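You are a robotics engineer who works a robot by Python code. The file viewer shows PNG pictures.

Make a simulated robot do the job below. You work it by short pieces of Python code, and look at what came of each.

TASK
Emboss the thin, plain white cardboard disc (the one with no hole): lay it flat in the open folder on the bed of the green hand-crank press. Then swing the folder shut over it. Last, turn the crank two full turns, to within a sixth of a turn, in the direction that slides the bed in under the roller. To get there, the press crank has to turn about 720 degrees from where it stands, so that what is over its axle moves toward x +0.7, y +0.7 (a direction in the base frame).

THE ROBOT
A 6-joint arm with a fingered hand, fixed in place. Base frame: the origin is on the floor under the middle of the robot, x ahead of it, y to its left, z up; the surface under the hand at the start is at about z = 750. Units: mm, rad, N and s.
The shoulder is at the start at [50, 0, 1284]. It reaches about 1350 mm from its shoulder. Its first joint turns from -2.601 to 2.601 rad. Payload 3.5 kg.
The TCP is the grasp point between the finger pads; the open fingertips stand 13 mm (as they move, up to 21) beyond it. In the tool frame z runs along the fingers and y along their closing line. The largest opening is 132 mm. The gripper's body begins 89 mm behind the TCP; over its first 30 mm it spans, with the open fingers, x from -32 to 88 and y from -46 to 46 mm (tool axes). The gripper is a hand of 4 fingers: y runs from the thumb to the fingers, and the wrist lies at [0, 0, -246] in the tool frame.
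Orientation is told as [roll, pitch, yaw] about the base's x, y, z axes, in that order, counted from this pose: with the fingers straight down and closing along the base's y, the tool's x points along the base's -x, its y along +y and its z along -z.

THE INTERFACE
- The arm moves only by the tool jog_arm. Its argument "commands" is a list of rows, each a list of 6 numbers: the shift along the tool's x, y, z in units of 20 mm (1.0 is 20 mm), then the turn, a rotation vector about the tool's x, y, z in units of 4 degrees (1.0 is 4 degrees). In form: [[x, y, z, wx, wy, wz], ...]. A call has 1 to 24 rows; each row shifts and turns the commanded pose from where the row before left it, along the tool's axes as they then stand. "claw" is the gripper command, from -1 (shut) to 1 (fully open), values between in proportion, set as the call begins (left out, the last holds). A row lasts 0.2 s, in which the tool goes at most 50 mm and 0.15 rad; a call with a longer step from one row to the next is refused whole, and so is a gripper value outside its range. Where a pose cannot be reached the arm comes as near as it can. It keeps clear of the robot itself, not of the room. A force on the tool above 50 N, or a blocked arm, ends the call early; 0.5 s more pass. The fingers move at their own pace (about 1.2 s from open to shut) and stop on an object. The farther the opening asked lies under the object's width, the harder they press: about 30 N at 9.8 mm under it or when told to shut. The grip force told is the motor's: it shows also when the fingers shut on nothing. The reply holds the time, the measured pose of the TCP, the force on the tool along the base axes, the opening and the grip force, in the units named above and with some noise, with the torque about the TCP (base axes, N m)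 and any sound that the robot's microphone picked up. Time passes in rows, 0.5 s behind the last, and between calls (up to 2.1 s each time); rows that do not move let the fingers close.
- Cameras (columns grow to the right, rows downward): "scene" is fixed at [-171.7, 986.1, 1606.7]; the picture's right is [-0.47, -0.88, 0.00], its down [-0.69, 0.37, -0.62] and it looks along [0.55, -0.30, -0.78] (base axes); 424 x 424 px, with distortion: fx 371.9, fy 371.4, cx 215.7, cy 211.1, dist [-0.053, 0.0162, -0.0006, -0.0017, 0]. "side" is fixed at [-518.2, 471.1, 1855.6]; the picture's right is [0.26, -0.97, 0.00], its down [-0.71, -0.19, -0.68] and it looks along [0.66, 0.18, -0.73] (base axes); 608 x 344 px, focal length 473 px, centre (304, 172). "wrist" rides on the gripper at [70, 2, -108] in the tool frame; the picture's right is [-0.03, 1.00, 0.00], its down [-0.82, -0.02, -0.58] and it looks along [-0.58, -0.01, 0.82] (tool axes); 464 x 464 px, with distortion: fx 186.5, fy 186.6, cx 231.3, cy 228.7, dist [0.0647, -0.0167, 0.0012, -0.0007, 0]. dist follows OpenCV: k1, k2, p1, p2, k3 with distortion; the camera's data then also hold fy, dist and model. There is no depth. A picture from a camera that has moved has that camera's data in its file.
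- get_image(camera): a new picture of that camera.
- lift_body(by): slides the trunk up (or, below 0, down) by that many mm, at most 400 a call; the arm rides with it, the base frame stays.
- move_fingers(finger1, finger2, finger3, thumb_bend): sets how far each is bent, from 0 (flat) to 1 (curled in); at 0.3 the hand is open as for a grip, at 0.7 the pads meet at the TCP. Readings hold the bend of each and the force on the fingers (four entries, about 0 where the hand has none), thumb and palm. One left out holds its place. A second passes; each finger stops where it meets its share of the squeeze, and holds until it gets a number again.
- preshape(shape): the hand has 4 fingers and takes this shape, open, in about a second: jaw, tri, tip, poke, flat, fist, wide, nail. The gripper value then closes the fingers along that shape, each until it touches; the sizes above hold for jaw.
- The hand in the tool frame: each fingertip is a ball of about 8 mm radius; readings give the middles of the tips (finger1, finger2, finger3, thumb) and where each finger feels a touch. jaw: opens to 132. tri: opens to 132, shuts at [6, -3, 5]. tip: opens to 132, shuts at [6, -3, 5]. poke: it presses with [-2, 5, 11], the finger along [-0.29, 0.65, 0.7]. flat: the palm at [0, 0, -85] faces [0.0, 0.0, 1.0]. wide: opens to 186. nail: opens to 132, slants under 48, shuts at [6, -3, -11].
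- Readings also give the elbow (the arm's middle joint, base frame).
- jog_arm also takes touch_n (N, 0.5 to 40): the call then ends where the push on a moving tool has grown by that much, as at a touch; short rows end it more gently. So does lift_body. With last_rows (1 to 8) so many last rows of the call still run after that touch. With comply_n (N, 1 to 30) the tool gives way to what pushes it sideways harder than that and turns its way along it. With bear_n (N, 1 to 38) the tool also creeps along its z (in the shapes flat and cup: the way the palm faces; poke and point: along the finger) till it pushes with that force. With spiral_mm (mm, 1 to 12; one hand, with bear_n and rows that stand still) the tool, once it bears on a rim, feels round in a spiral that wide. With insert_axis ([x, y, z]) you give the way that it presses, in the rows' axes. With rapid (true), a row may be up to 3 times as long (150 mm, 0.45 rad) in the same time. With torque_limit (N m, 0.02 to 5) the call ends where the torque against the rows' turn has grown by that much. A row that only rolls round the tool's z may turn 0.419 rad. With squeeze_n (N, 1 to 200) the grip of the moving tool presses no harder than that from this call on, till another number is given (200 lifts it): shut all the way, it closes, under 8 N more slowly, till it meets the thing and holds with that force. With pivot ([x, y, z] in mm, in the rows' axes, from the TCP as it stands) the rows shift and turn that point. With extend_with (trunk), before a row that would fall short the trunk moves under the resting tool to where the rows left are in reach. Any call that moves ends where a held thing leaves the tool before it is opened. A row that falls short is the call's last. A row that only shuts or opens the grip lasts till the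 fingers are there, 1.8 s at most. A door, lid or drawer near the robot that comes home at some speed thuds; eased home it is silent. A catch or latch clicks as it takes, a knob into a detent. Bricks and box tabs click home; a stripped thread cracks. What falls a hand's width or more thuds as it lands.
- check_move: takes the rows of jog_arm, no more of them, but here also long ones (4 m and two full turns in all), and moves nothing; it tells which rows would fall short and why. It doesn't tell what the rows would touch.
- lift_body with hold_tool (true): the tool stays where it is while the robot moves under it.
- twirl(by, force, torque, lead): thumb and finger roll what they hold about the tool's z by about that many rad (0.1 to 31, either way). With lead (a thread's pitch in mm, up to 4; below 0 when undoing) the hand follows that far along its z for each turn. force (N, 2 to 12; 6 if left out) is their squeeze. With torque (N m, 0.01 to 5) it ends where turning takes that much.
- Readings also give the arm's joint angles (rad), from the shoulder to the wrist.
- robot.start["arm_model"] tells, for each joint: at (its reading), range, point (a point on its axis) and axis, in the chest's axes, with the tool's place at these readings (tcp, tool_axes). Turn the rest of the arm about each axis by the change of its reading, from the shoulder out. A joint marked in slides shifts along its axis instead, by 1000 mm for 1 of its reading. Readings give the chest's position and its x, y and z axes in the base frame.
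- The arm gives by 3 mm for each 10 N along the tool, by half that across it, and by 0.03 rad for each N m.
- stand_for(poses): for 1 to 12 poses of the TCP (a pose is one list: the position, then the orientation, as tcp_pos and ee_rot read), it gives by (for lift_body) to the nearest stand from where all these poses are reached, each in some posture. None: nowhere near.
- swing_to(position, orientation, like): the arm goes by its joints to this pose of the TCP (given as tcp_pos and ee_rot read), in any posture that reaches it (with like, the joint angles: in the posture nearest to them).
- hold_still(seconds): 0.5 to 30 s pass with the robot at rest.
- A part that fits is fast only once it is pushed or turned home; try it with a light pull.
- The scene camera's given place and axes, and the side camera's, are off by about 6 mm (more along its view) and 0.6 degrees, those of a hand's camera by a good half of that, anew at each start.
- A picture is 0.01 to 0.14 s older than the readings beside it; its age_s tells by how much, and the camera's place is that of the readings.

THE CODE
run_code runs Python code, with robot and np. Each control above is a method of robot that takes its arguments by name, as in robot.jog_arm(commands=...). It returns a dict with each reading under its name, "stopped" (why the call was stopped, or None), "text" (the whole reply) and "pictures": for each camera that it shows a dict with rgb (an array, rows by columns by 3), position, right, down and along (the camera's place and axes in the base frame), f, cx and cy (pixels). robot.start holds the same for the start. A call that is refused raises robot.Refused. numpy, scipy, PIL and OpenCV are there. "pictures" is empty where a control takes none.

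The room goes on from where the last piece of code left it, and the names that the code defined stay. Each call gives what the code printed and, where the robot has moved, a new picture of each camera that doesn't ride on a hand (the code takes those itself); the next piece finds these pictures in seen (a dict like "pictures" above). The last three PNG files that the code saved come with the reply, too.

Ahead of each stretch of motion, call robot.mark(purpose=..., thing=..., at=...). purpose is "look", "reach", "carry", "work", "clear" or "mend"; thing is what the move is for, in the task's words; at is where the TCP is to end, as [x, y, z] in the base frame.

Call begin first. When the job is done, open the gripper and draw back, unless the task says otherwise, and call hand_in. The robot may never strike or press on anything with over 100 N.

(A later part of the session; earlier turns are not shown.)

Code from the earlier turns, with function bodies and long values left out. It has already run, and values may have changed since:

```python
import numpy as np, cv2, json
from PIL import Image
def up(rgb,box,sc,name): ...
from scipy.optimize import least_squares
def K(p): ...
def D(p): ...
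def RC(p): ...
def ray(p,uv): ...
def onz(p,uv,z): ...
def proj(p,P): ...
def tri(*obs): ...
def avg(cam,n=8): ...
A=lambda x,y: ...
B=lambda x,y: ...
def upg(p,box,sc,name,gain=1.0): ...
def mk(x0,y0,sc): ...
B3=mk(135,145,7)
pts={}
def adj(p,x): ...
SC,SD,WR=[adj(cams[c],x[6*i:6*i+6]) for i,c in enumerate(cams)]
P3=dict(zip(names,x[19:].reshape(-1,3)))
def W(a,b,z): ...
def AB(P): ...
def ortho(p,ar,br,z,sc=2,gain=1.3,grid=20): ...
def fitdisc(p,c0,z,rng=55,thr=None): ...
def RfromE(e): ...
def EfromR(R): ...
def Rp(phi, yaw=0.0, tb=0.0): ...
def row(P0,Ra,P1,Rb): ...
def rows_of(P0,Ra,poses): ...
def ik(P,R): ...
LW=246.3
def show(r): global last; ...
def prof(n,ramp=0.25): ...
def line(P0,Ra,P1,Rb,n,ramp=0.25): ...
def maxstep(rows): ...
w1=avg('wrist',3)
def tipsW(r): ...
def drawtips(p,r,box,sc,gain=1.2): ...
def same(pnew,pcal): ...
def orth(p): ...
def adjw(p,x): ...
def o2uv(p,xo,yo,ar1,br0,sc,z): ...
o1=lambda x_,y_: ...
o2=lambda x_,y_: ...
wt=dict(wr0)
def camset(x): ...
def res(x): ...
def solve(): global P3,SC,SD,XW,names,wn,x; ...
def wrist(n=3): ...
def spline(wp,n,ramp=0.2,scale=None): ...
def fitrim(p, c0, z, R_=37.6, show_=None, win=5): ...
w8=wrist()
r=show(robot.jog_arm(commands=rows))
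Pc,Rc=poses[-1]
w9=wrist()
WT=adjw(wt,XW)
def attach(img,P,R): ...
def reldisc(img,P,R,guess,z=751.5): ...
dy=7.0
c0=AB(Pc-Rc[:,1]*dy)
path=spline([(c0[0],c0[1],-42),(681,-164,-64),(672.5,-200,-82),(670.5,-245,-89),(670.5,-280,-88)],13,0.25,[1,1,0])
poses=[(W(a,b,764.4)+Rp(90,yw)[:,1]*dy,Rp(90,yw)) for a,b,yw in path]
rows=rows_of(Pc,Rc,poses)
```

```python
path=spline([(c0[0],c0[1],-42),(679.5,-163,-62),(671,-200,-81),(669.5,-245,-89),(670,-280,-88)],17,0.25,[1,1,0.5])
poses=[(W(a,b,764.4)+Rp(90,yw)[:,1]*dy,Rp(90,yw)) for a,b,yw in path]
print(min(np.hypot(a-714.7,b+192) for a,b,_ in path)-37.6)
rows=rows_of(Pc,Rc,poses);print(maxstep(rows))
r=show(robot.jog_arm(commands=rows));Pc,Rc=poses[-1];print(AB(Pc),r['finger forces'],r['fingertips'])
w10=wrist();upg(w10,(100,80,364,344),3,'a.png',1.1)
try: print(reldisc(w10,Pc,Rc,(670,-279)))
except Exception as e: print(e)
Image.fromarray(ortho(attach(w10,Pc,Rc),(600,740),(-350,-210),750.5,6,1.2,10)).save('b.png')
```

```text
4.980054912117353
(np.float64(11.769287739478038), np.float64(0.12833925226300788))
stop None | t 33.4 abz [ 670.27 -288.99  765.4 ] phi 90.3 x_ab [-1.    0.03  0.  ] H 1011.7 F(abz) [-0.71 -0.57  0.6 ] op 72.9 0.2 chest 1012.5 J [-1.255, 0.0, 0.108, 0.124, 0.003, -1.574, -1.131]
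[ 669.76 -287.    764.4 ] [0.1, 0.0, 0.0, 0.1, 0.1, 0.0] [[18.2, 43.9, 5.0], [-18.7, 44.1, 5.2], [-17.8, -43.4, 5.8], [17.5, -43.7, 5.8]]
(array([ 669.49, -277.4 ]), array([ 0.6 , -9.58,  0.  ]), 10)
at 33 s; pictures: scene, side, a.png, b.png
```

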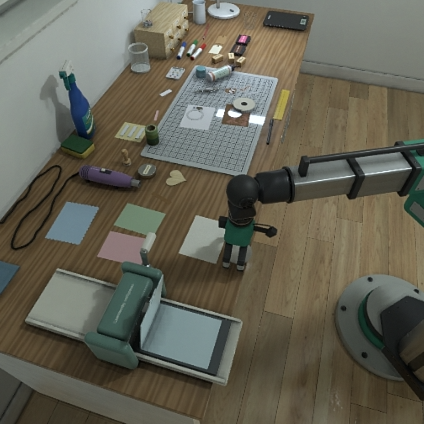

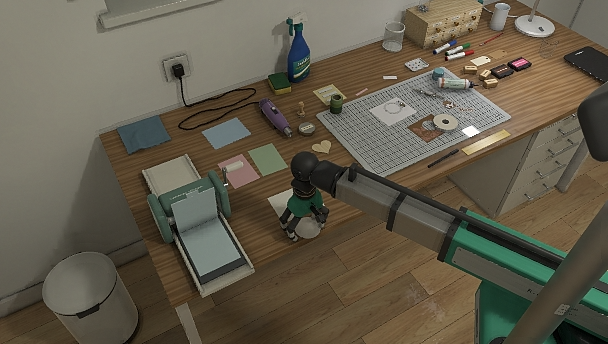

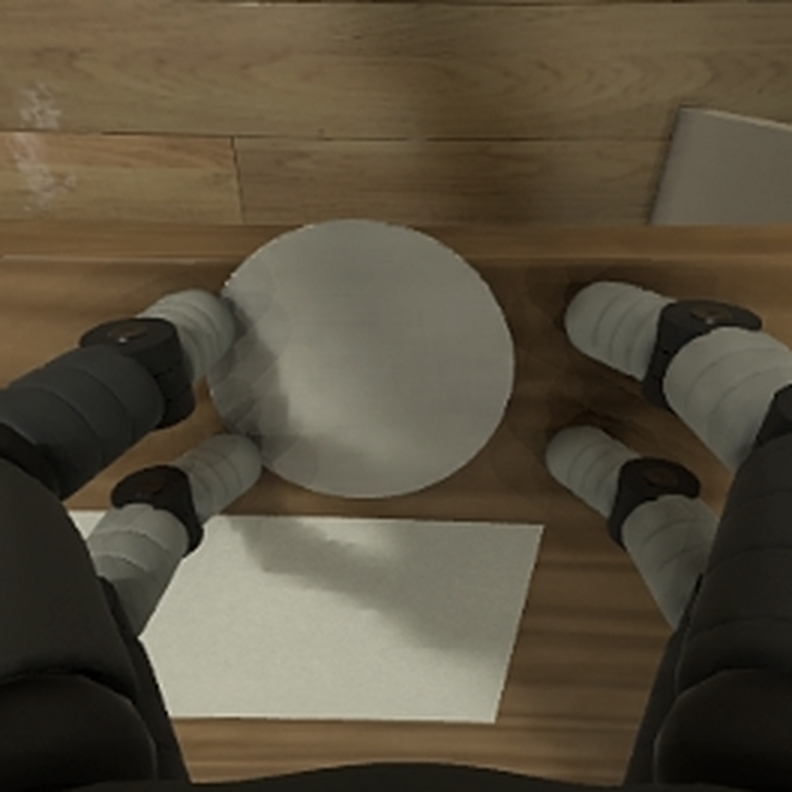

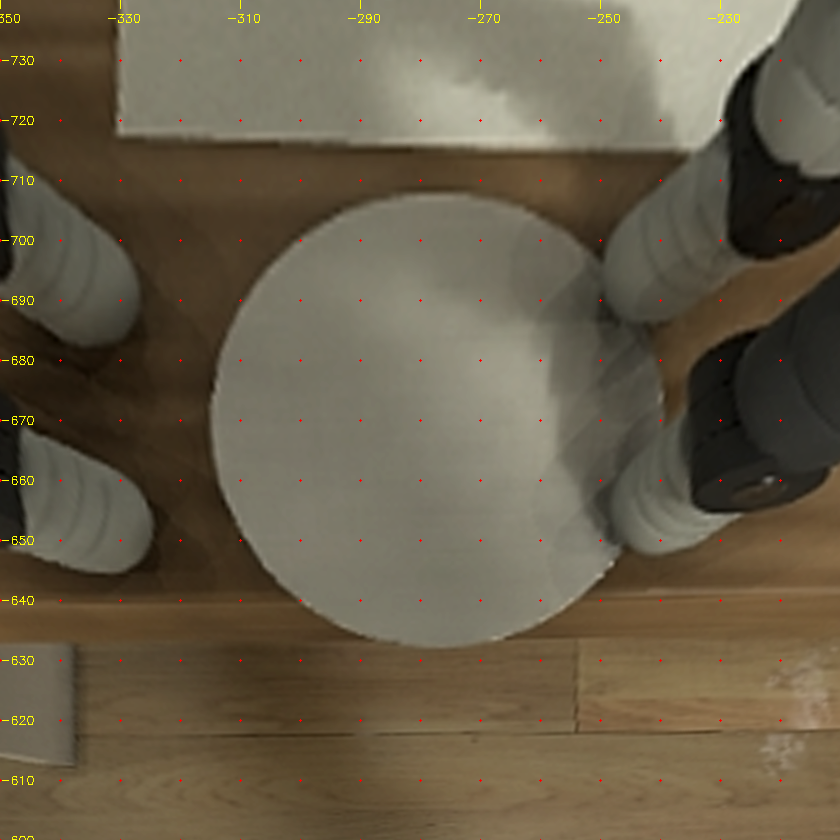

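```python
def fitrim(p,c0,z,R_=37.7,show_=None,win=5):
    sc_=4;rng=55
    im=ortho(p,(c0[0]-rng,c0[0]+rng),(c0[1]-rng,c0[1]+rng),z,sc_,1.0,0);f=im.astype(np.float32)
    g=cv2.GaussianBlur(f[...,2]-0.45*f[...,0],(0,0),1.5)
    c=np.array(c0,float)
    for it,wn_ in enumerate([win,3,2]):
        Q=[]
        for th in np.linspace(0,2*np.pi,180,endpoint=False):
            rr=np.arange(R_-wn_,R_+wn_,0.1);aa=c[0]+rr*np.cos(th);bb=c[1]+rr*np.sin(th)
            v=cv2.remap(g,((bb-c0[1]+rng)*sc_).astype(np.float32)[None],((c0[0]+rng-aa)*sc_).astype(np.float32)[None],cv2.INTER_LINEAR)[0]
            d=-np.gradient(v);i=d.argmax()
            if v[:5].mean()-v[-5:].mean()>17 and 2<i<len(rr)-3: Q.append((aa[i],bb[i]))
        Q=np.array(Q)
        c=least_squares(lambda u:np.linalg.norm(Q-u,axis=1)-R_,c,loss='cauchy',f_scale=0.3).x
    e=np.linalg.norm(Q-c,axis=1)-R_
    return c,len(Q),int((abs(e)<.6).sum())
cd,rel,n=reldisc(w10,Pc,Rc,(670,-277));print(cd,rel,n)
Rs=Rp(90,-62);Pd=W(cd[0],cd[1],Pc[2])+Rs[:,1]*3.5
poses=line(Pc,Rc,Pd,Rs,5,0.3)
rows=rows_of(Pc,Rc,poses);print(maxstep(rows))
robot.mark(purpose='mend',thing='white cardboard disc',at=[float(v) for v in Pd])
r=show(robot.jog_arm(commands=rows));Pc,Rc=poses[-1];print(AB(Pc))
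r=show(robot.lift_body(by=-2.5,touch_n=2));print(r['finger forces'])
w11=wrist();upg(w11,(100,80,364,344),3,'a.png',1.1);print(reldisc(w11,Pc,Rc,cd))
```

```text
[ 669.52 -277.04] [ 0.59 -9.94  0.  ] 147
(np.float64(1.942246620489345), np.float64(0.12375971059596168))
stop None | t 34.7 abz [ 668.22 -281.43  764.9 ] phi 90.4 x_ab [-0.88  0.47  0.01] H 1011.2 F(abz) [ 0.28  0.42 -0.7 ] op 72.9 0.1 chest 1012.5 J [-1.248, 0.0, 0.106, 0.12, 0.003, -1.576, -1.592]
[ 667.87 -280.13  764.4 ]
stop the force on the tool changed by as much as was asked; the commanded pose is now the measured one | t 35.6 abz [ 668.29 -281.22  764.7 ] phi 90.2 x_ab [-0.89  0.46  0.  ] H 1011.0 F(abz) [ 0.28 -0.42  3.6 ] op 72.9 0.1 chest 1012.1 J [-1.248, 0.0, 0.106, 0.12, 0.002, -1.573, -1.592]
[0.1, 1.1, 2.9, 0.0, 0.1, 0.0]
(array([ 672.06, -276.16]), array([-1.84, -5.46,  0.  ]), 162)
at 36 s; pictures: scene, side, a.png
```

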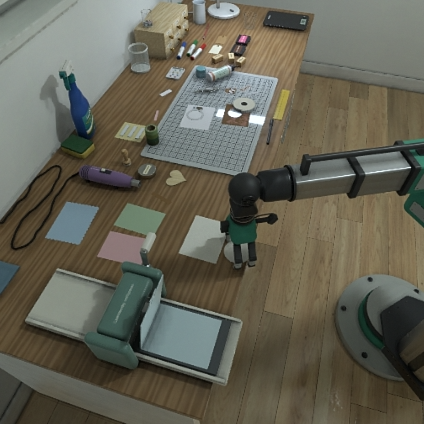

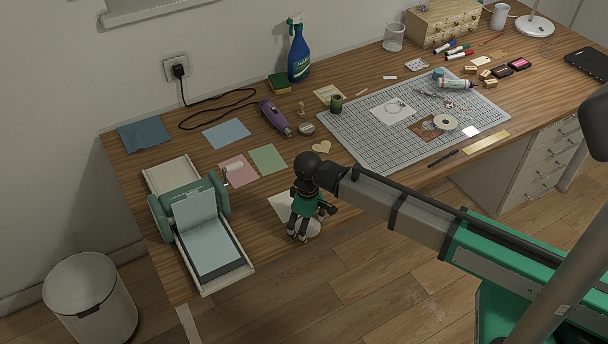

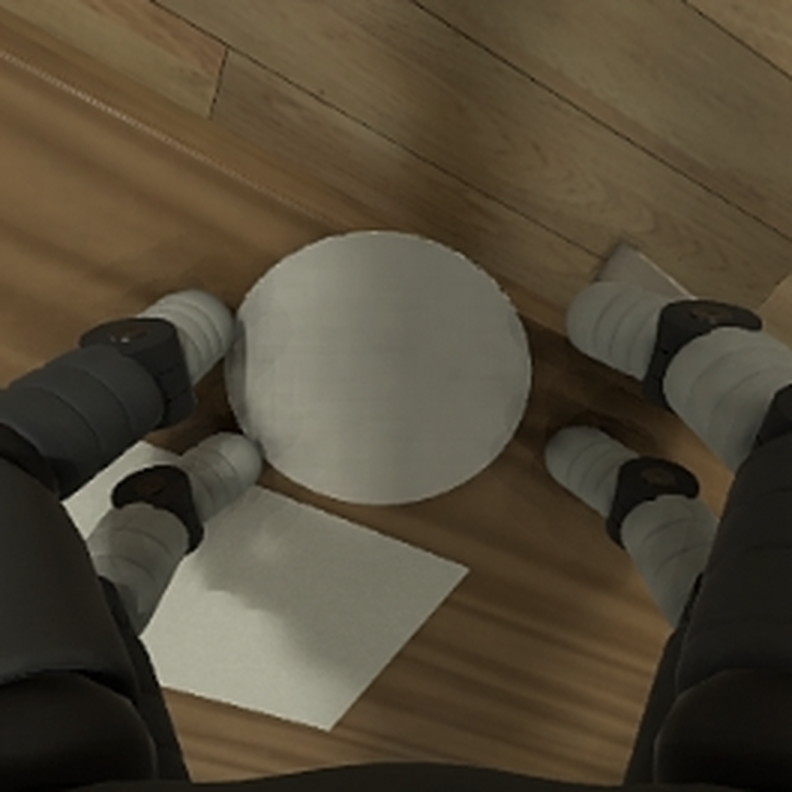

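```python
Pc=W(668.3,-281.3,764.7);Rc=Rp(90,-62)
Rs=Rp(90,-58);Pd=W(660,-299,764.7)+Rs[:,1]*7.8
poses=line(Pc,Rc,Pd,Rs,4,0.3);rows=rows_of(Pc,Rc,poses);print(maxstep(rows))
robot.mark(purpose='work',thing='white cardboard disc',at=[float(v) for v in W(646,-321,764.7)])
r=show(robot.jog_arm(commands=rows));Pc,Rc=poses[-1];print(AB(Pc),r['finger forces'])
w12=wrist();upg(w12,(100,80,364,344),3,'a.png',1.1);print(reldisc(w12,Pc,Rc,(660,-299)))
Image.fromarray(ortho(attach(w12,Pc,Rc),(600,740),(-370,-230),750.8,6,1.2,10)).save('b.png')
```

```text
(np.float64(9.63857078508724), np.float64(0.02463994238109634))
stop None | t 36.8 abz [ 655.06 -304.34  763.4 ] phi 90.1 x_ab [-0.85  0.52 -0.  ] H 1009.7 F(abz) [0.28 0.99 3.5 ] op 73.2 0.0 chest 1012.1 J [-1.286, 0.0, 0.106, 0.12, 0.002, -1.571, -1.621]
[ 655.87 -305.61  764.7 ] [0.0, 0.5, 1.9, 0.0, 0.1, 0.0]
(array([ 662.32, -298.62]), array([-1.76, -9.35,  0.  ]), 152)
at 37 s; pictures: scene, side, a.png, b.png
```

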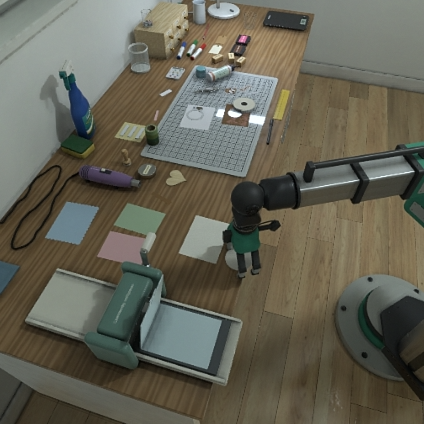

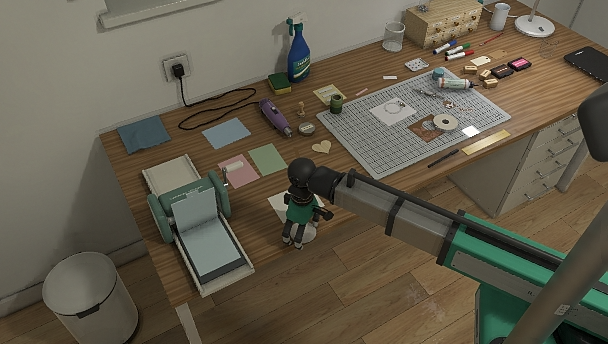

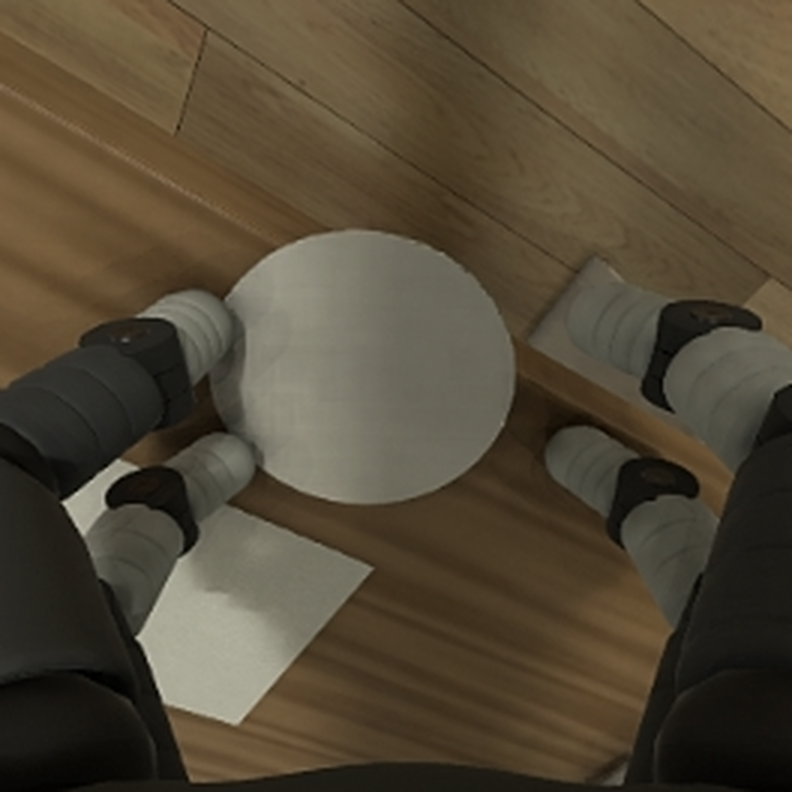

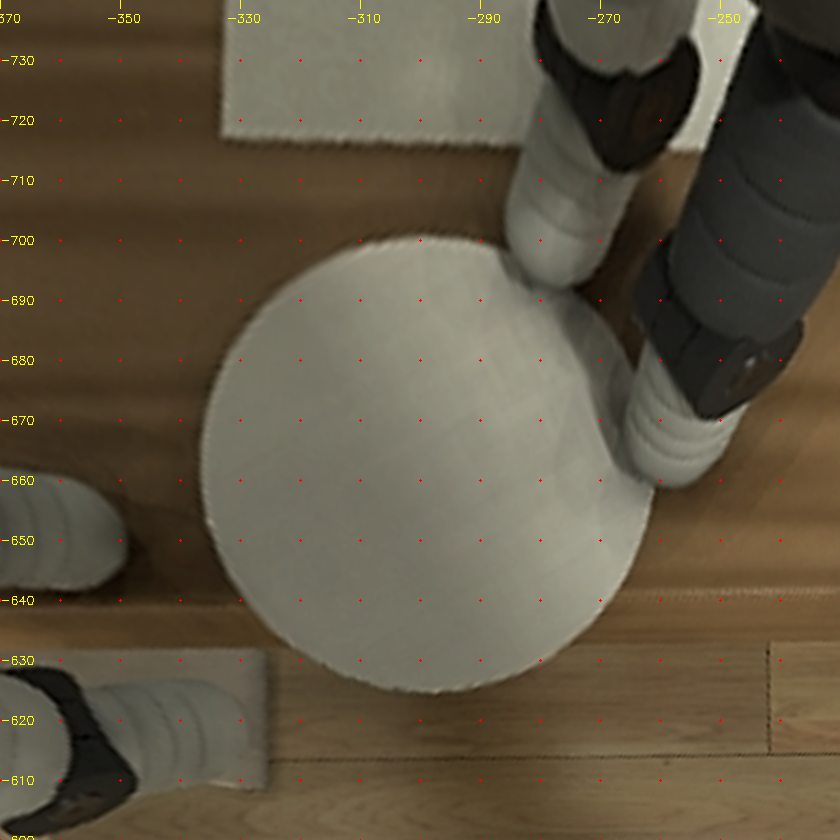

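```python
Rs=Rp(90,-52);Pd=W(650,-314.5,764.7)-Rs@np.array([-1.76,-9.35,0])
poses=line(Pc,Rc,Pd,Rs,5,0.4);rows=rows_of(Pc,Rc,poses);print(maxstep(rows))
r=show(robot.jog_arm(commands=rows));Pc,Rc=poses[-1];print(AB(Pc),r['finger forces'])
w13=wrist();upg(w13,(100,80,364,344),3,'a.png',1.1);print(reldisc(w13,Pc,Rc,(650,-314.5)),fitrim(w13,(650,-314.5),751.3))
Image.fromarray(ortho(attach(w13,Pc,Rc),(590,730),(-385,-245),750.8,6,1.2,10)).save('b.png')
```

```text
(np.float64(6.661454097267805), np.float64(0.034906585039886924))
stop None | t 38.5 abz [ 642.27 -319.82  764.8 ] phi 90.1 x_ab [-0.79  0.61  0.  ] H 1011.1 F(abz) [1.06 1.48 1.2 ] op 72.7 0.1 chest 1012.1 J [-1.316, 0.0, 0.105, 0.119, -0.003, -1.576, -1.693]
[ 642.86 -320.78  764.7 ] [0.1, 0.0, 2.2, 0.0, 0.1, 0.0]
(array([ 647.18, -313.63]), array([ 1. , -8.3,  0. ]), 138) (array([ 647.23, -314.04]), 139, 139)
at 39 s; pictures: scene, side, a.png, b.png
```

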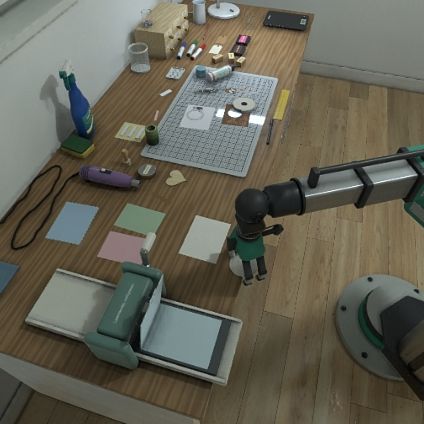

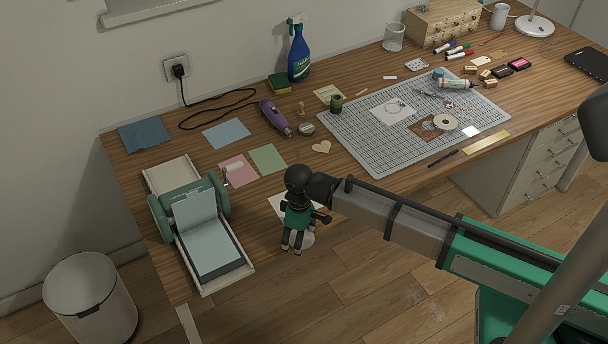

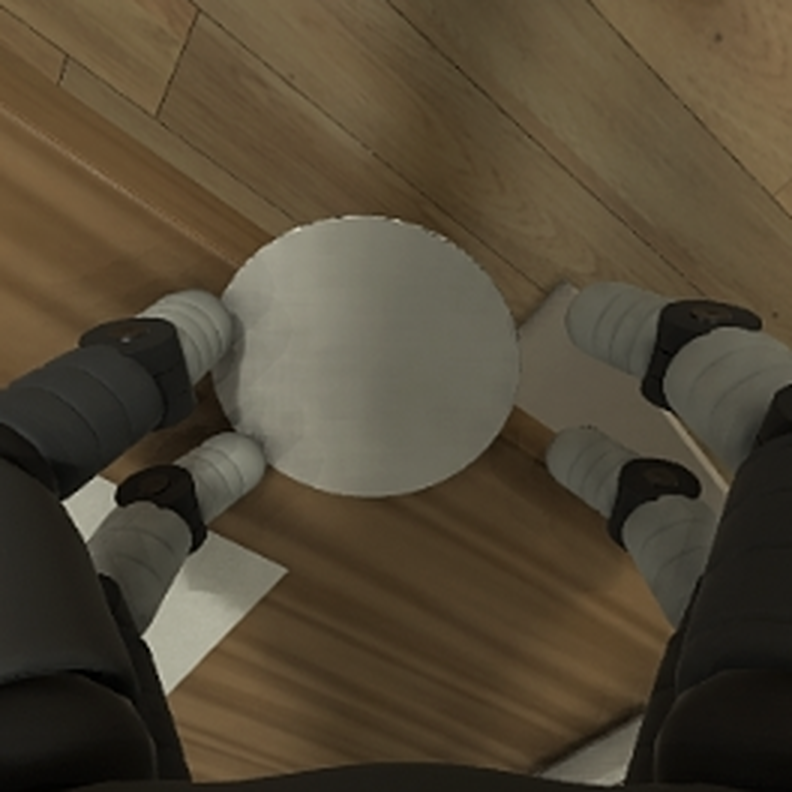

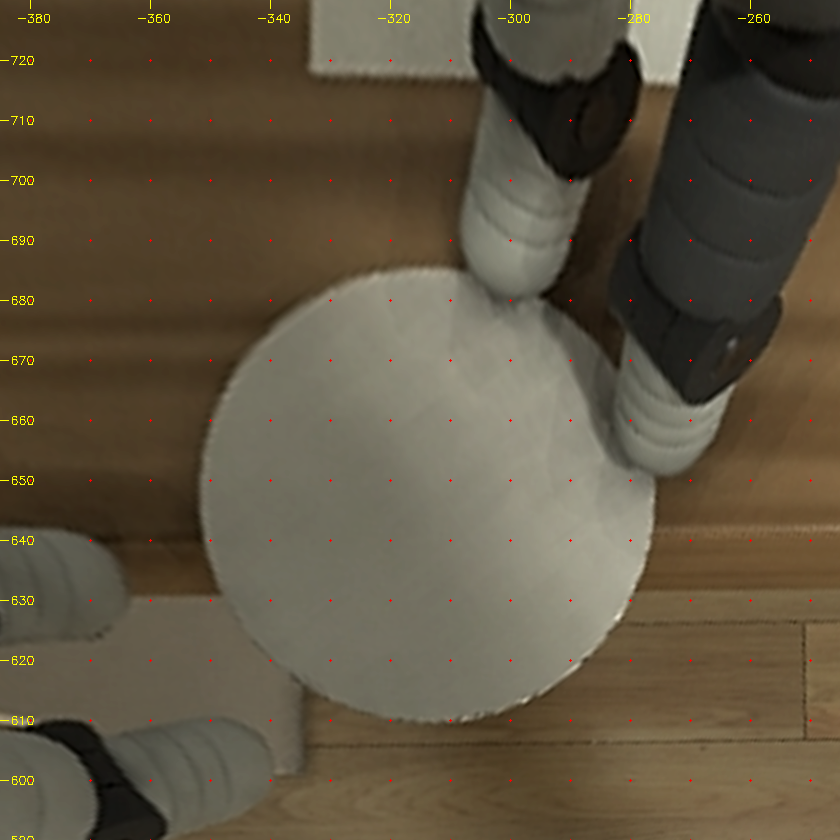

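```python
robot.mark(purpose='reach',thing='white cardboard disc',at=[float(v) for v in W(623,-314,751)])
r=show(robot.lift_body(by=18))
w14=wrist();print(fitrim(w14,(647,-314),751.3))
def pose_w(wa,wb,H,phi,yaw=0.,tb=0.):
    R=Rp(phi,yaw,tb);return W(wa,wb,H)+LW*R[:,2],R
Pc=W(642.6,-320.5,764.7+18);H=Pc[2]+LW
poses=[]
for u in prof(17,0.2):
    phi=90*(1-u);yw=-52*(1-u);R=Rp(phi,yw)
    Pw=W(642.6,-320.5,H)*(1-u)+W(592-LW,-339,H)*u
    # keep the wrist outside its least reach
    d=Pw[:2]-[50,0];n_=np.linalg.norm(d)
    if n_<484: Pw[:2]=[50,0]+d*484/n_
    poses.append((Pw+LW*R[:,2],R))
rows=rows_of(Pc,Rc,poses);print(maxstep(rows),robot.check_move(commands=rows)['text'])
for P,R in poses: print(AB(P),ik(P,R))
```

```text
stop None | t 39.2 abz [ 641.7  -320.67  781.3 ] phi 90.4 x_ab [-0.8   0.61  0.01] H 1027.6 F(abz) [-0.14  0.14  0.  ] op 72.6 0.1 chest 1028.5 J [-1.316, 0.0, 0.105, 0.119, 0.0, -1.578, -1.695]
(array([ 647.25, -313.32]), 160, 160)
(np.float64(35.15263877362275), np.float64(0.1329139501019936)) every row is in reach
fingertips at the last pose, as now bent (base frame): [[196.0, 649.0, 985.0], [171.0, 675.0, 984.0], [171.0, 675.0, 1073.0], [197.0, 650.0, 1073.0]]
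[ 642.   -317.44  782.74] [  -1.32  701.17 1029.     -0.02   -1.57   -1.71]
[ 640.57 -308.58  783.26] [  -1.33  693.23 1029.     -0.07   -1.56   -1.73]
[ 639.32 -294.98  785.55] [  -1.34  680.09 1029.     -0.15   -1.54   -1.77]
[ 639.54 -279.14  791.46] [  -1.36  662.42 1029.     -0.26   -1.51   -1.81]
[ 641.4  -266.73  800.5 ] [  -1.38  645.   1029.     -0.37   -1.46   -1.84]
[ 644.23 -258.04  812.57] [  -1.4   627.85 1029.     -0.47   -1.41   -1.87]
[ 647.28 -253.25  827.51] [  -1.42  611.   1029.     -0.58   -1.36   -1.89]
[ 649.83 -252.39  845.11] [  -1.45  594.47 1029.     -0.68   -1.29   -1.9 ]
[ 651.14 -255.36  865.15] [  -1.47  578.3  1029.     -0.79   -1.23   -1.89]
[ 650.51 -261.93  887.35] [  -1.5   562.5  1029.     -0.89   -1.16   -1.88]
[ 647.3  -271.76  911.43] [  -1.52  547.11 1029.     -1.01   -1.1    -1.85]
[ 640.94 -284.4   937.06] [  -1.55  532.17 1029.     -1.12   -1.04   -1.81]
[ 630.96 -299.29  963.91] [  -1.58  517.72 1029.     -1.25   -0.98   -1.76]
[ 617.   -315.81  991.62] [  -1.62  503.8  1029.     -1.38   -0.93   -1.69]
[ 604.05 -328.59 1012.34] [  -1.64  493.93 1029.     -1.48   -0.9    -1.62]
[ 595.15 -336.39 1024.83] [  -1.66  488.16 1029.     -1.55   -0.88   -1.58]
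[ 592. -339. 1029.] [  -1.66  486.27 1029.     -1.57   -0.88   -1.57]
at 39 s; pictures: scene, side
```

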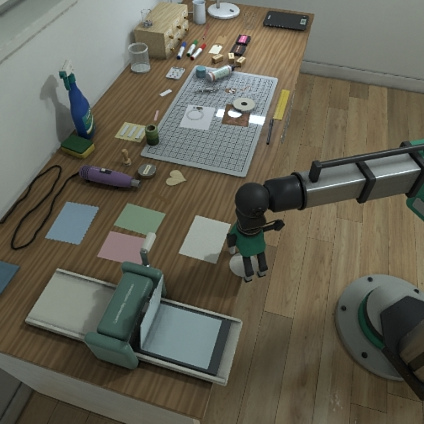

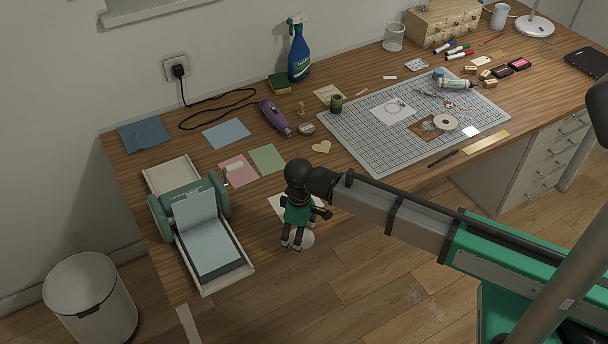

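```python
def pose_t(a,b,H,phi,yaw=0.,tb=0.):
    R=Rp(phi,yaw,tb);return W(a,b,H+LW*R[2,2]),R
poses=[pose_t(642.6+(592-642.6)*u,-320.5+(-339+320.5)*u,H,90*(1-u),-52*(1-u)) for u in prof(17,0.2)]
rows=rows_of(Pc,Rc,poses);print(maxstep(rows),min(ik(*p)[1] for p in poses),robot.check_move(commands=rows)['text'])
r=show(robot.jog_arm(commands=rows,claw=-0.5));Pc,Rc=poses[-1];print(AB(Pc),r['ee_rot'],EfromR(Rc))
dz=785-r['tcp_pos'][2]
r=show(robot.lift_body(by=dz));print(r['fingertips'],[AB(t) for t in tipsW(r)])
w15=wrist();upg(w15,(0,0,464,464),2,'a.png',1.2)
```

```text
(np.float64(27.99180308544664), np.float64(0.1329139501019936)) 486.2671369284634 every row is in reach
fingertips at the last pose, as now bent (base frame): [[196.0, 649.0, 985.0], [170.0, 675.0, 984.0], [171.0, 675.0, 1073.0], [197.0, 650.0, 1073.0]]
stop None | t 43.2 abz [ 594.18 -339.2  1027.3 ] phi 0.2 x_ab [-0.01  1.    0.  ] H 1028.0 F(abz) [ 0.71  0.14 -0.5 ] op 32.1 0.1 chest 1028.7 J [-1.663, 0.0, 0.002, 0.005, -1.569, -0.881, -1.573]
[ 592. -339. 1029.] [-1.568, 0.0, 2.35] [-1.57  0.    2.36]
stop None | t 46.4 abz [ 593.4 -338.7  786.5] phi 0.6 x_ab [-0.01  1.    0.  ] H 788.9 F(abz) [ 0.99 -0.   -0.1 ] op 32.1 0.1 chest 788.4 J [-1.663, 0.0, 0.002, 0.005, -1.559, -0.881, -1.58]
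[[18.1, 25.1, 5.0], [-18.1, 24.0, 5.0], [-18.7, -24.6, 5.0], [18.4, -25.2, 5.8]] [array([ 598.06, -320.53,  761.39]), array([ 598.26, -356.73,  762.42]), array([ 598.74, -357.43,  811.01]), array([ 599.36, -320.32,  811.68])]
at 46 s; pictures: scene, side, a.png
```

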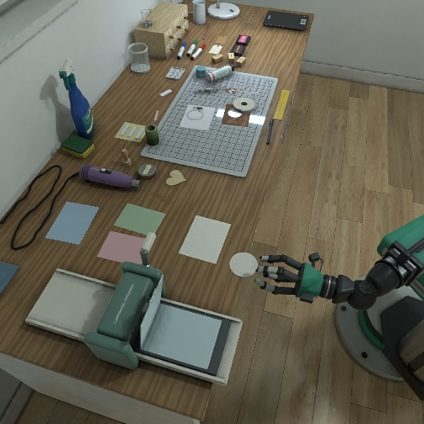

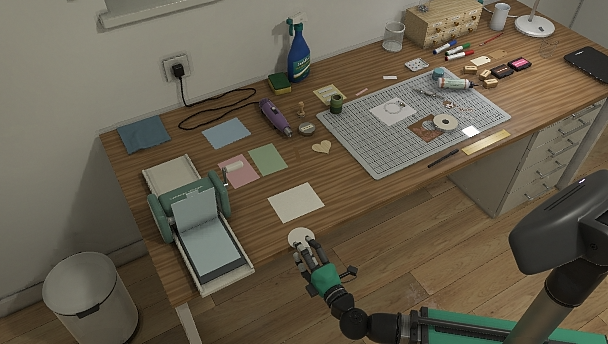

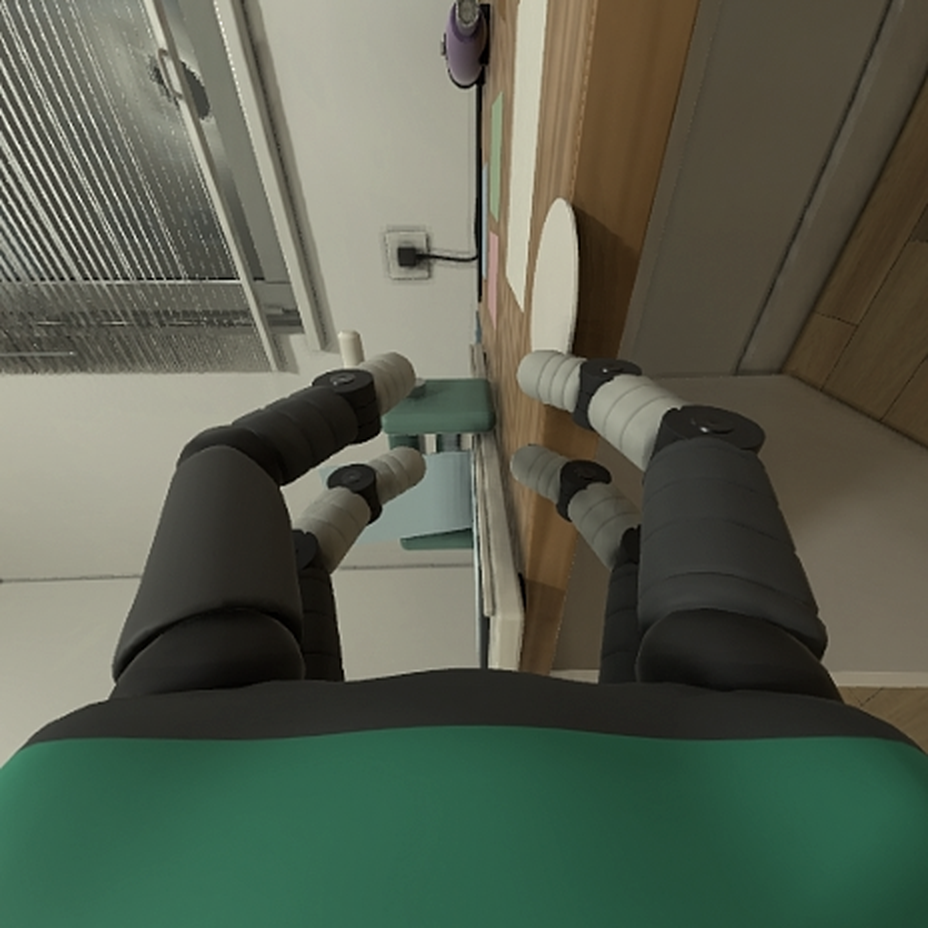

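```python
def overlay(p,curves,box,sc,name=None,gain=1.2):
    x0,y0,x1,y1=box
    im=np.array(Image.fromarray(np.clip(p['rgb'][y0:y1,x0:x1]*float(gain),0,255).astype(np.uint8)).resize(((x1-x0)*sc,(y1-y0)*sc),Image.LANCZOS))
    for C in curves:
        c=proj(p,C);c=((c-[x0,y0]+.5)*sc-.5).round().astype(np.int32)
        for q in c: cv2.circle(im,tuple(int(v) for v in q),1,(255,0,0),-1)
    if name: Image.fromarray(im).save(name)
    return im
th=np.linspace(0,2*np.pi,72)
circ=lambda a,b,z,R_=37.7:np.array([W(a+R_*np.cos(t),b+R_*np.sin(t),z) for t in th])
seg=lambda P,Q,n=30:np.array([P+(Q-P)*u for u in np.linspace(0,1,n)])
overlay(w15,[circ(647.3,-313.5,751.5),seg(W(640.7,-420,750.3),W(640.7,-240,750.3))],(200,70,360,260),5,'a.png')
r=show(robot.lift_body(by=-34))
w16=wrist();overlay(w16,[circ(647.3,-313.5,751.5),seg(W(640.7,-420,750.3),W(640.7,-240,750.3))],(150,70,330,260),5,'b.png')
print([AB(t) for t in tipsW(r)])
```

```text
stop None | t 47.4 abz [ 592.48 -338.63  751.5 ] phi 0.4 x_ab [-0.01  1.    0.  ] H 753.4 F(abz) [-0.07  0.49 -0.5 ] op 32.1 0.1 chest 753.4 J [-1.663, 0.0, 0.002, 0.005, -1.56, -0.881, -1.578]
[array([ 597.19, -320.46,  726.4 ]), array([ 597.39, -356.66,  727.43]), array([ 597.77, -357.36,  776.02]), array([ 598.39, -320.25,  776.69])]
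at 47 s; pictures: scene, side, a.png, b.png
```

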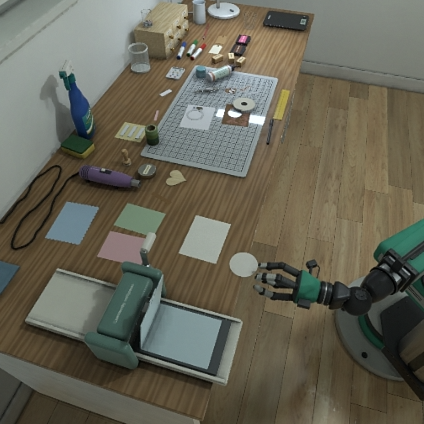

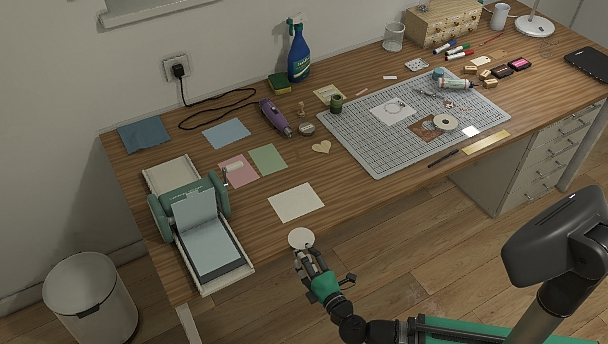

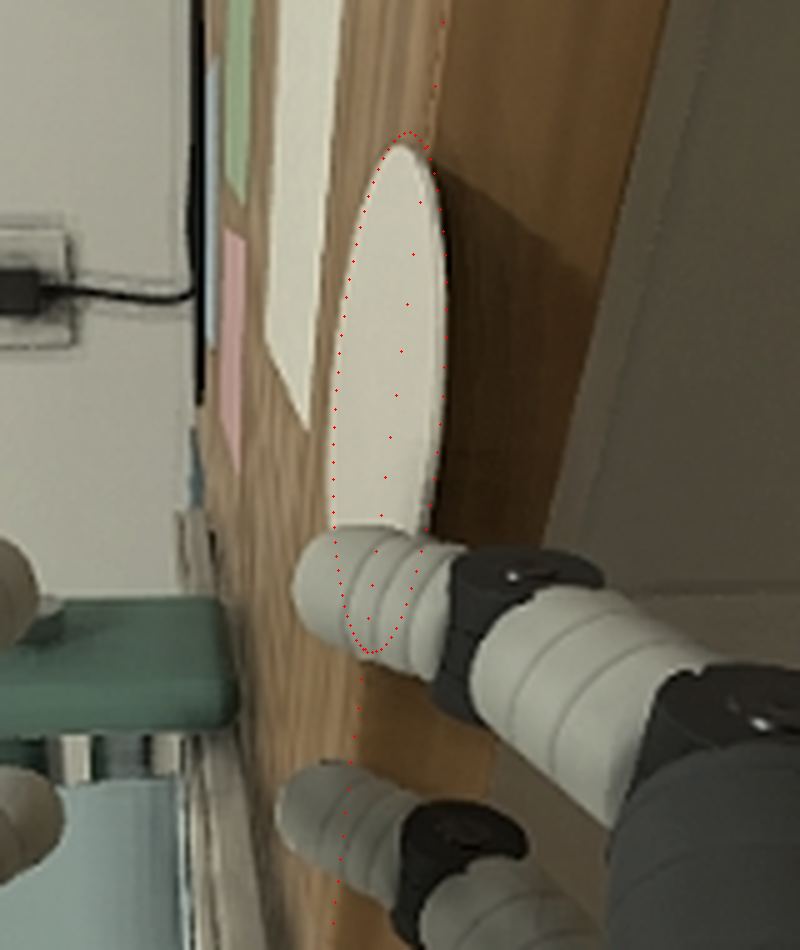

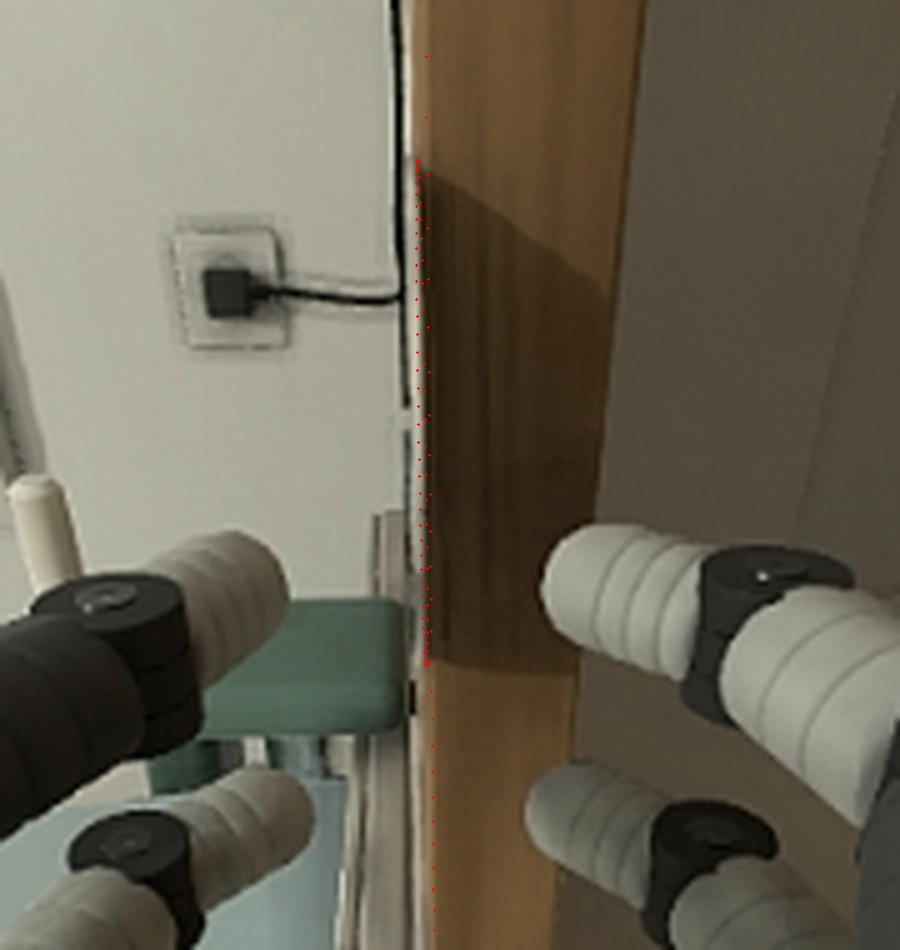

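```python
Pc=W(592.9,-338.8,751.5);Rc=Rp(0)
Pd=W(620,-314,751.5)
poses=line(Pc,Rc,Pd,Rc,4,0.4);rows=rows_of(Pc,Rc,poses)
r=show(robot.jog_arm(commands=rows));Pc,Rc=poses[-1]
w17=wrist();overlay(w17,[],(150,120,330,280),5,'a.png');print([AB(t) for t in tipsW(r)])
assert abs(AB(r['tcp_pos'])[0]-620)<3 and abs(AB(r['tcp_pos'])[1]+314)<3 and abs(r['tcp_pos'][2]-751.8)<2.5
r=show(robot.jog_arm(commands=[[0]*6]*4,claw=-1,squeeze_n=10));print(r['finger forces'],r['fingertips'])
w18=wrist();overlay(w18,[],(150,120,330,280),5,'b.png')
```

```text
stop None | t 48.4 abz [ 621.41 -314.1   752.  ] phi 0.5 x_ab [-0.  1.  0.] H 754.2 F(abz) [0.14 0.42 0.  ] op 32.1 0.1 chest 753.5 J [-1.587, 0.0, 0.002, 0.005, -1.56, -0.805, -1.58]
[array([ 626.13, -295.96,  726.88]), array([ 626.25, -332.16,  727.94]), array([ 626.68, -332.8 ,  776.54]), array([ 627.37, -295.7 ,  777.17])]
stop None | t 50.4 abz [ 621.55 -313.96  752.1 ] phi 0.4 x_ab [-0.01  1.    0.  ] H 753.8 F(abz) [ 0.57 -0.28  0.4 ] op 0.1 10.2 chest 753.5 J [-1.587, 0.0, 0.002, 0.005, -1.56, -0.806, -1.58]
[8.8, 9.5, 8.8, 0.0, 10.2, 0.0] [[17.6, 7.6, 5.5], [-18.5, 8.8, 4.2], [-18.4, -4.8, 5.0], [17.6, -4.3, 5.4]]
at 50 s; pictures: scene, side, a.png, b.png
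```

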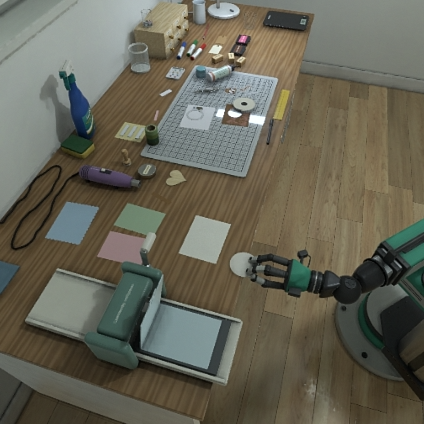

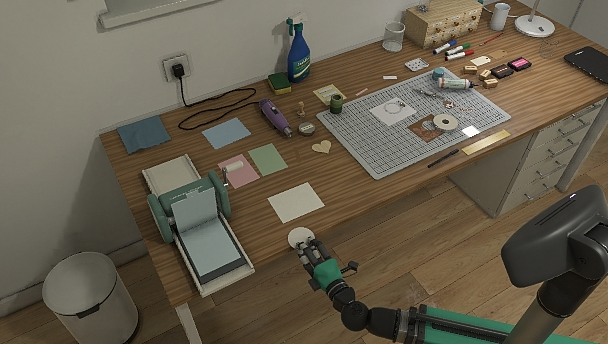

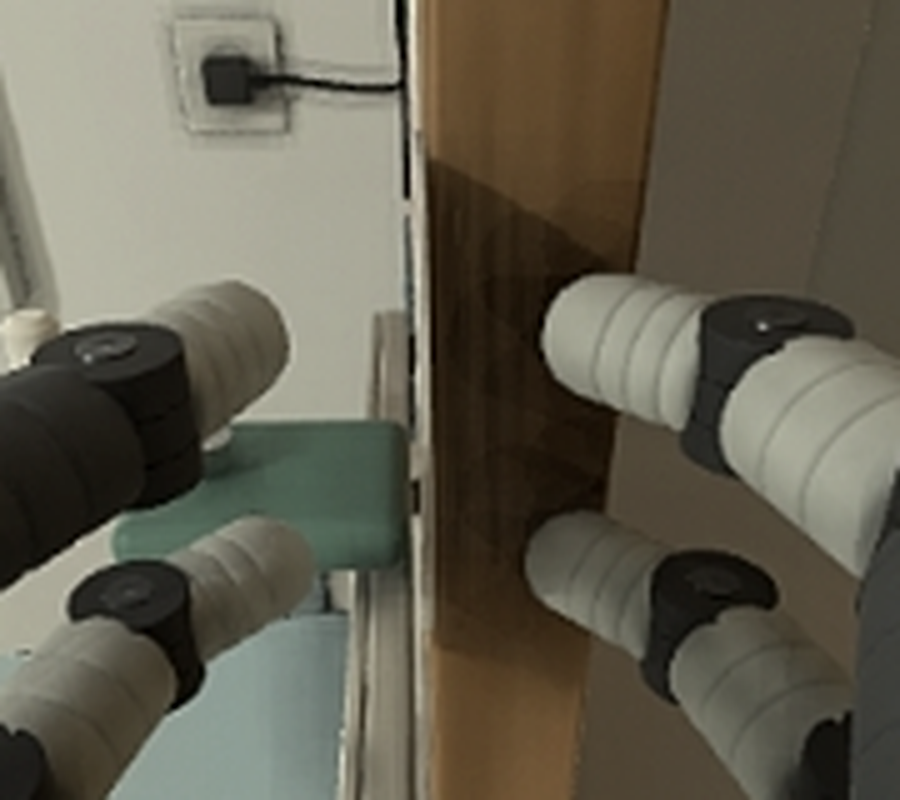

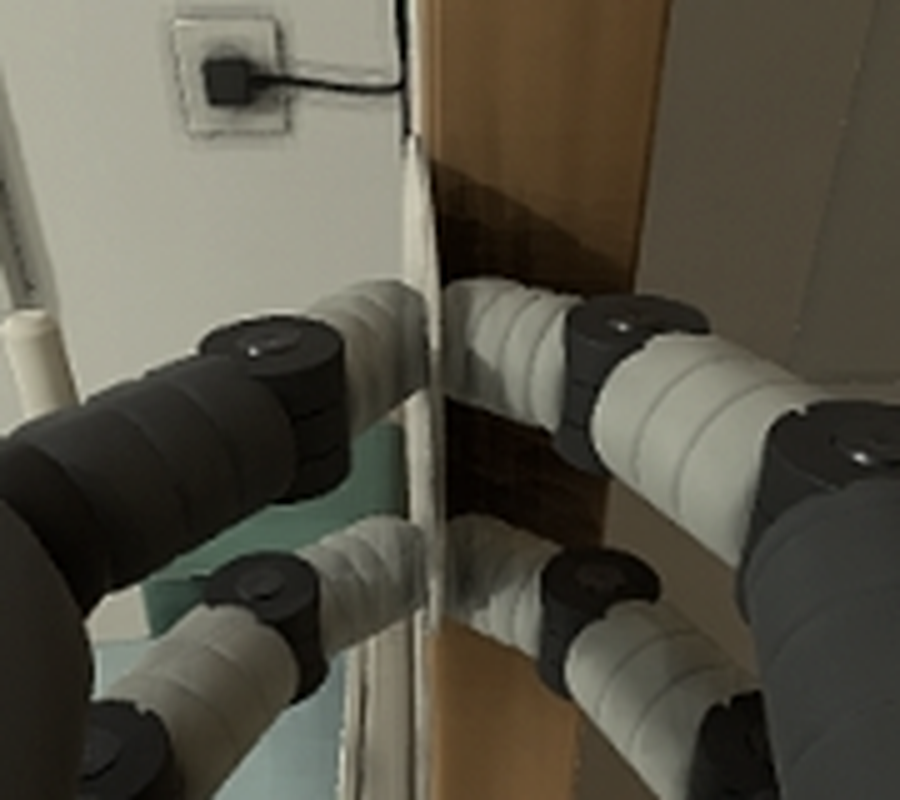

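```python
robot.mark(purpose='carry',thing='white cardboard disc',at=[float(v) for v in W(729,-548.5,825)])
r=show(robot.lift_body(by=248));print(r['finger forces'],r['fingertips'])
w19=wrist();overlay(w19,[],(60,80,400,380),3,'a.png')
sc2=same(avg('scene',4),SC);sd2=same(avg('side',4),SD)
def tool_pt(uv,x_):
    o,d=ray(WT,uv);return o+d*(x_-o[0])/d[0]
for nm,uv in [('shut low distal',(150+630/5,120+321/5)),('shut low mid',(150+860/5,120+447/5)),('shut up distal',(150+268/5,120+345/5)),
  ('32 low distal',(150+768/5,120+322/5)),('32 low mid',(712/2,425/2)),('32 up distal',(150+106/5,120+347/5)),
  ('72 low distal',(100+712/3,80+316/3)),('72 up distal',(100+123/3,80+333/3)),('132 low distal',(100+806/3,560/3)),('132 low mid',(100+858/3,652/3))]:
    print(nm,tool_pt(uv,27))
```

```text
stop None | t 53.7 abz [ 621.26 -313.53  998.5 ] phi 0.2 x_ab [-0.01  1.   -0.  ] H 999.4 F(abz) [-1.27 -0.42  0.1 ] op 0.1 9.9 chest 999.9 J [-1.587, 0.0, 0.002, 0.005, -1.566, -0.806, -1.574]
[9.3, 9.5, 9.3, 0.2, 9.5, 0.0] [[17.6, 7.6, 5.5], [-18.1, 6.8, 5.0], [-18.4, -4.8, 5.0], [17.6, -4.3, 5.4]]
shut low distal [ 27.    23.74 -11.47]
shut low mid [ 27.    37.25 -39.9 ]
shut up distal [ 27.   -15.33 -15.97]
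32 low distal [ 27.    38.13 -12.77]
32 low mid [ 27.    49.23 -42.96]
32 up distal [ 27.   -32.4  -15.92]
72 low distal [ 27.    54.49 -15.32]
72 up distal [ 27.   -47.44 -17.57]
132 low distal [ 27.    68.34 -18.18]
132 low mid [ 27.    57.96 -46.95]
at 54 s; pictures: scene, side, a.png
```

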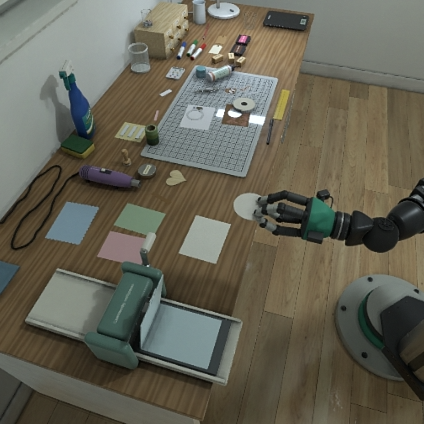

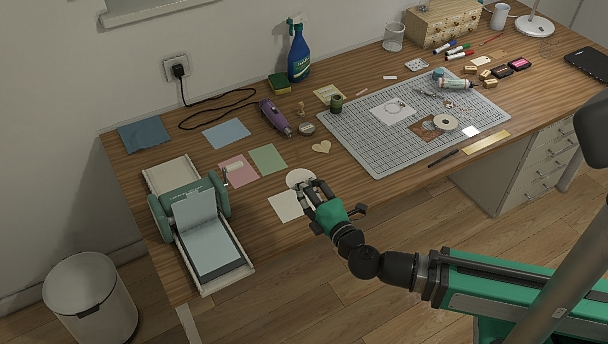

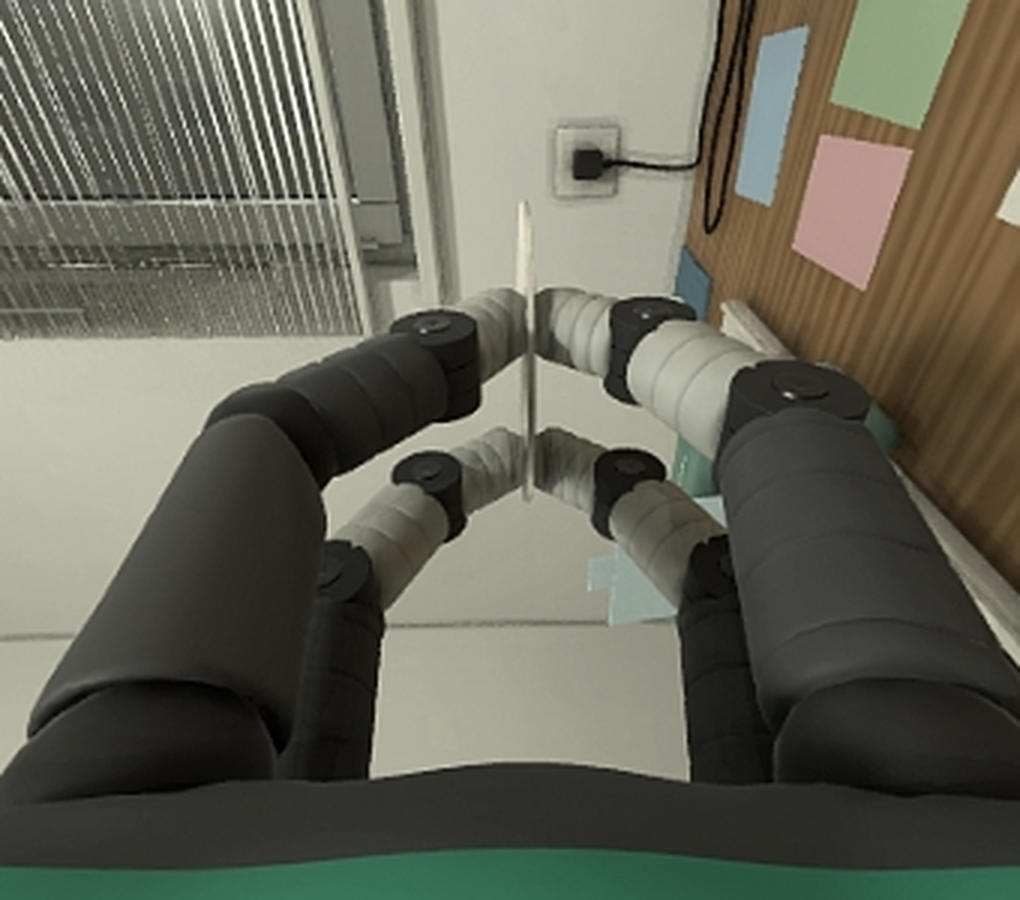

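```python
F19=mk(60,80,3)
print('lidtopL',AB(tri((w19,F19(611,626)),(SC,pts['lidtopL'][1]['sc']),(SD,pts['lidtopL'][1]['sd']))[0]),proj(w19,P3['lidtopL']),F19(611,626))
for nm,a_,b_ in [('tabL',F19(589,591),B3(360,343)),('tabR',F19(589,561),B3(440,314))]:
    X_,e=tri((w19,a_),(SD,b_));print(nm,AB(X_),e)
fo=[P3[k] for k in ['fold_nearR','fold_nearL','hingeL','hingeR']]
li=[P3[k] for k in ['hingeL','lidtopL','lidtopR','hingeR']]
cur=[seg(q[i],q[(i+1)%4],20) for q in (fo,li) for i in range(4)]+[seg(P3['crankpin'],P3['hend'],8),seg(P3['crankpin'],P3['hub'],8)]
overlay(w16,cur,(140,150,290,350),5,'a.png');overlay(w15,cur,(140,150,290,350),5,'b.png');overlay(adjw(w1,XW),cur,(230,250,320,350),9,'c.png')
```

```text
lidtopL [ 786.08 -606.85  935.48] [[261.77 286.97]] (263.33333333333337, 288.33333333333337)
tabL [ 782.4  -564.77  953.95] [1.3, 1.3]
tabR [ 781.46 -534.64  954.82] [0.2, 0.2]
at 54 s; pictures: a.png, b.png, c.png
```

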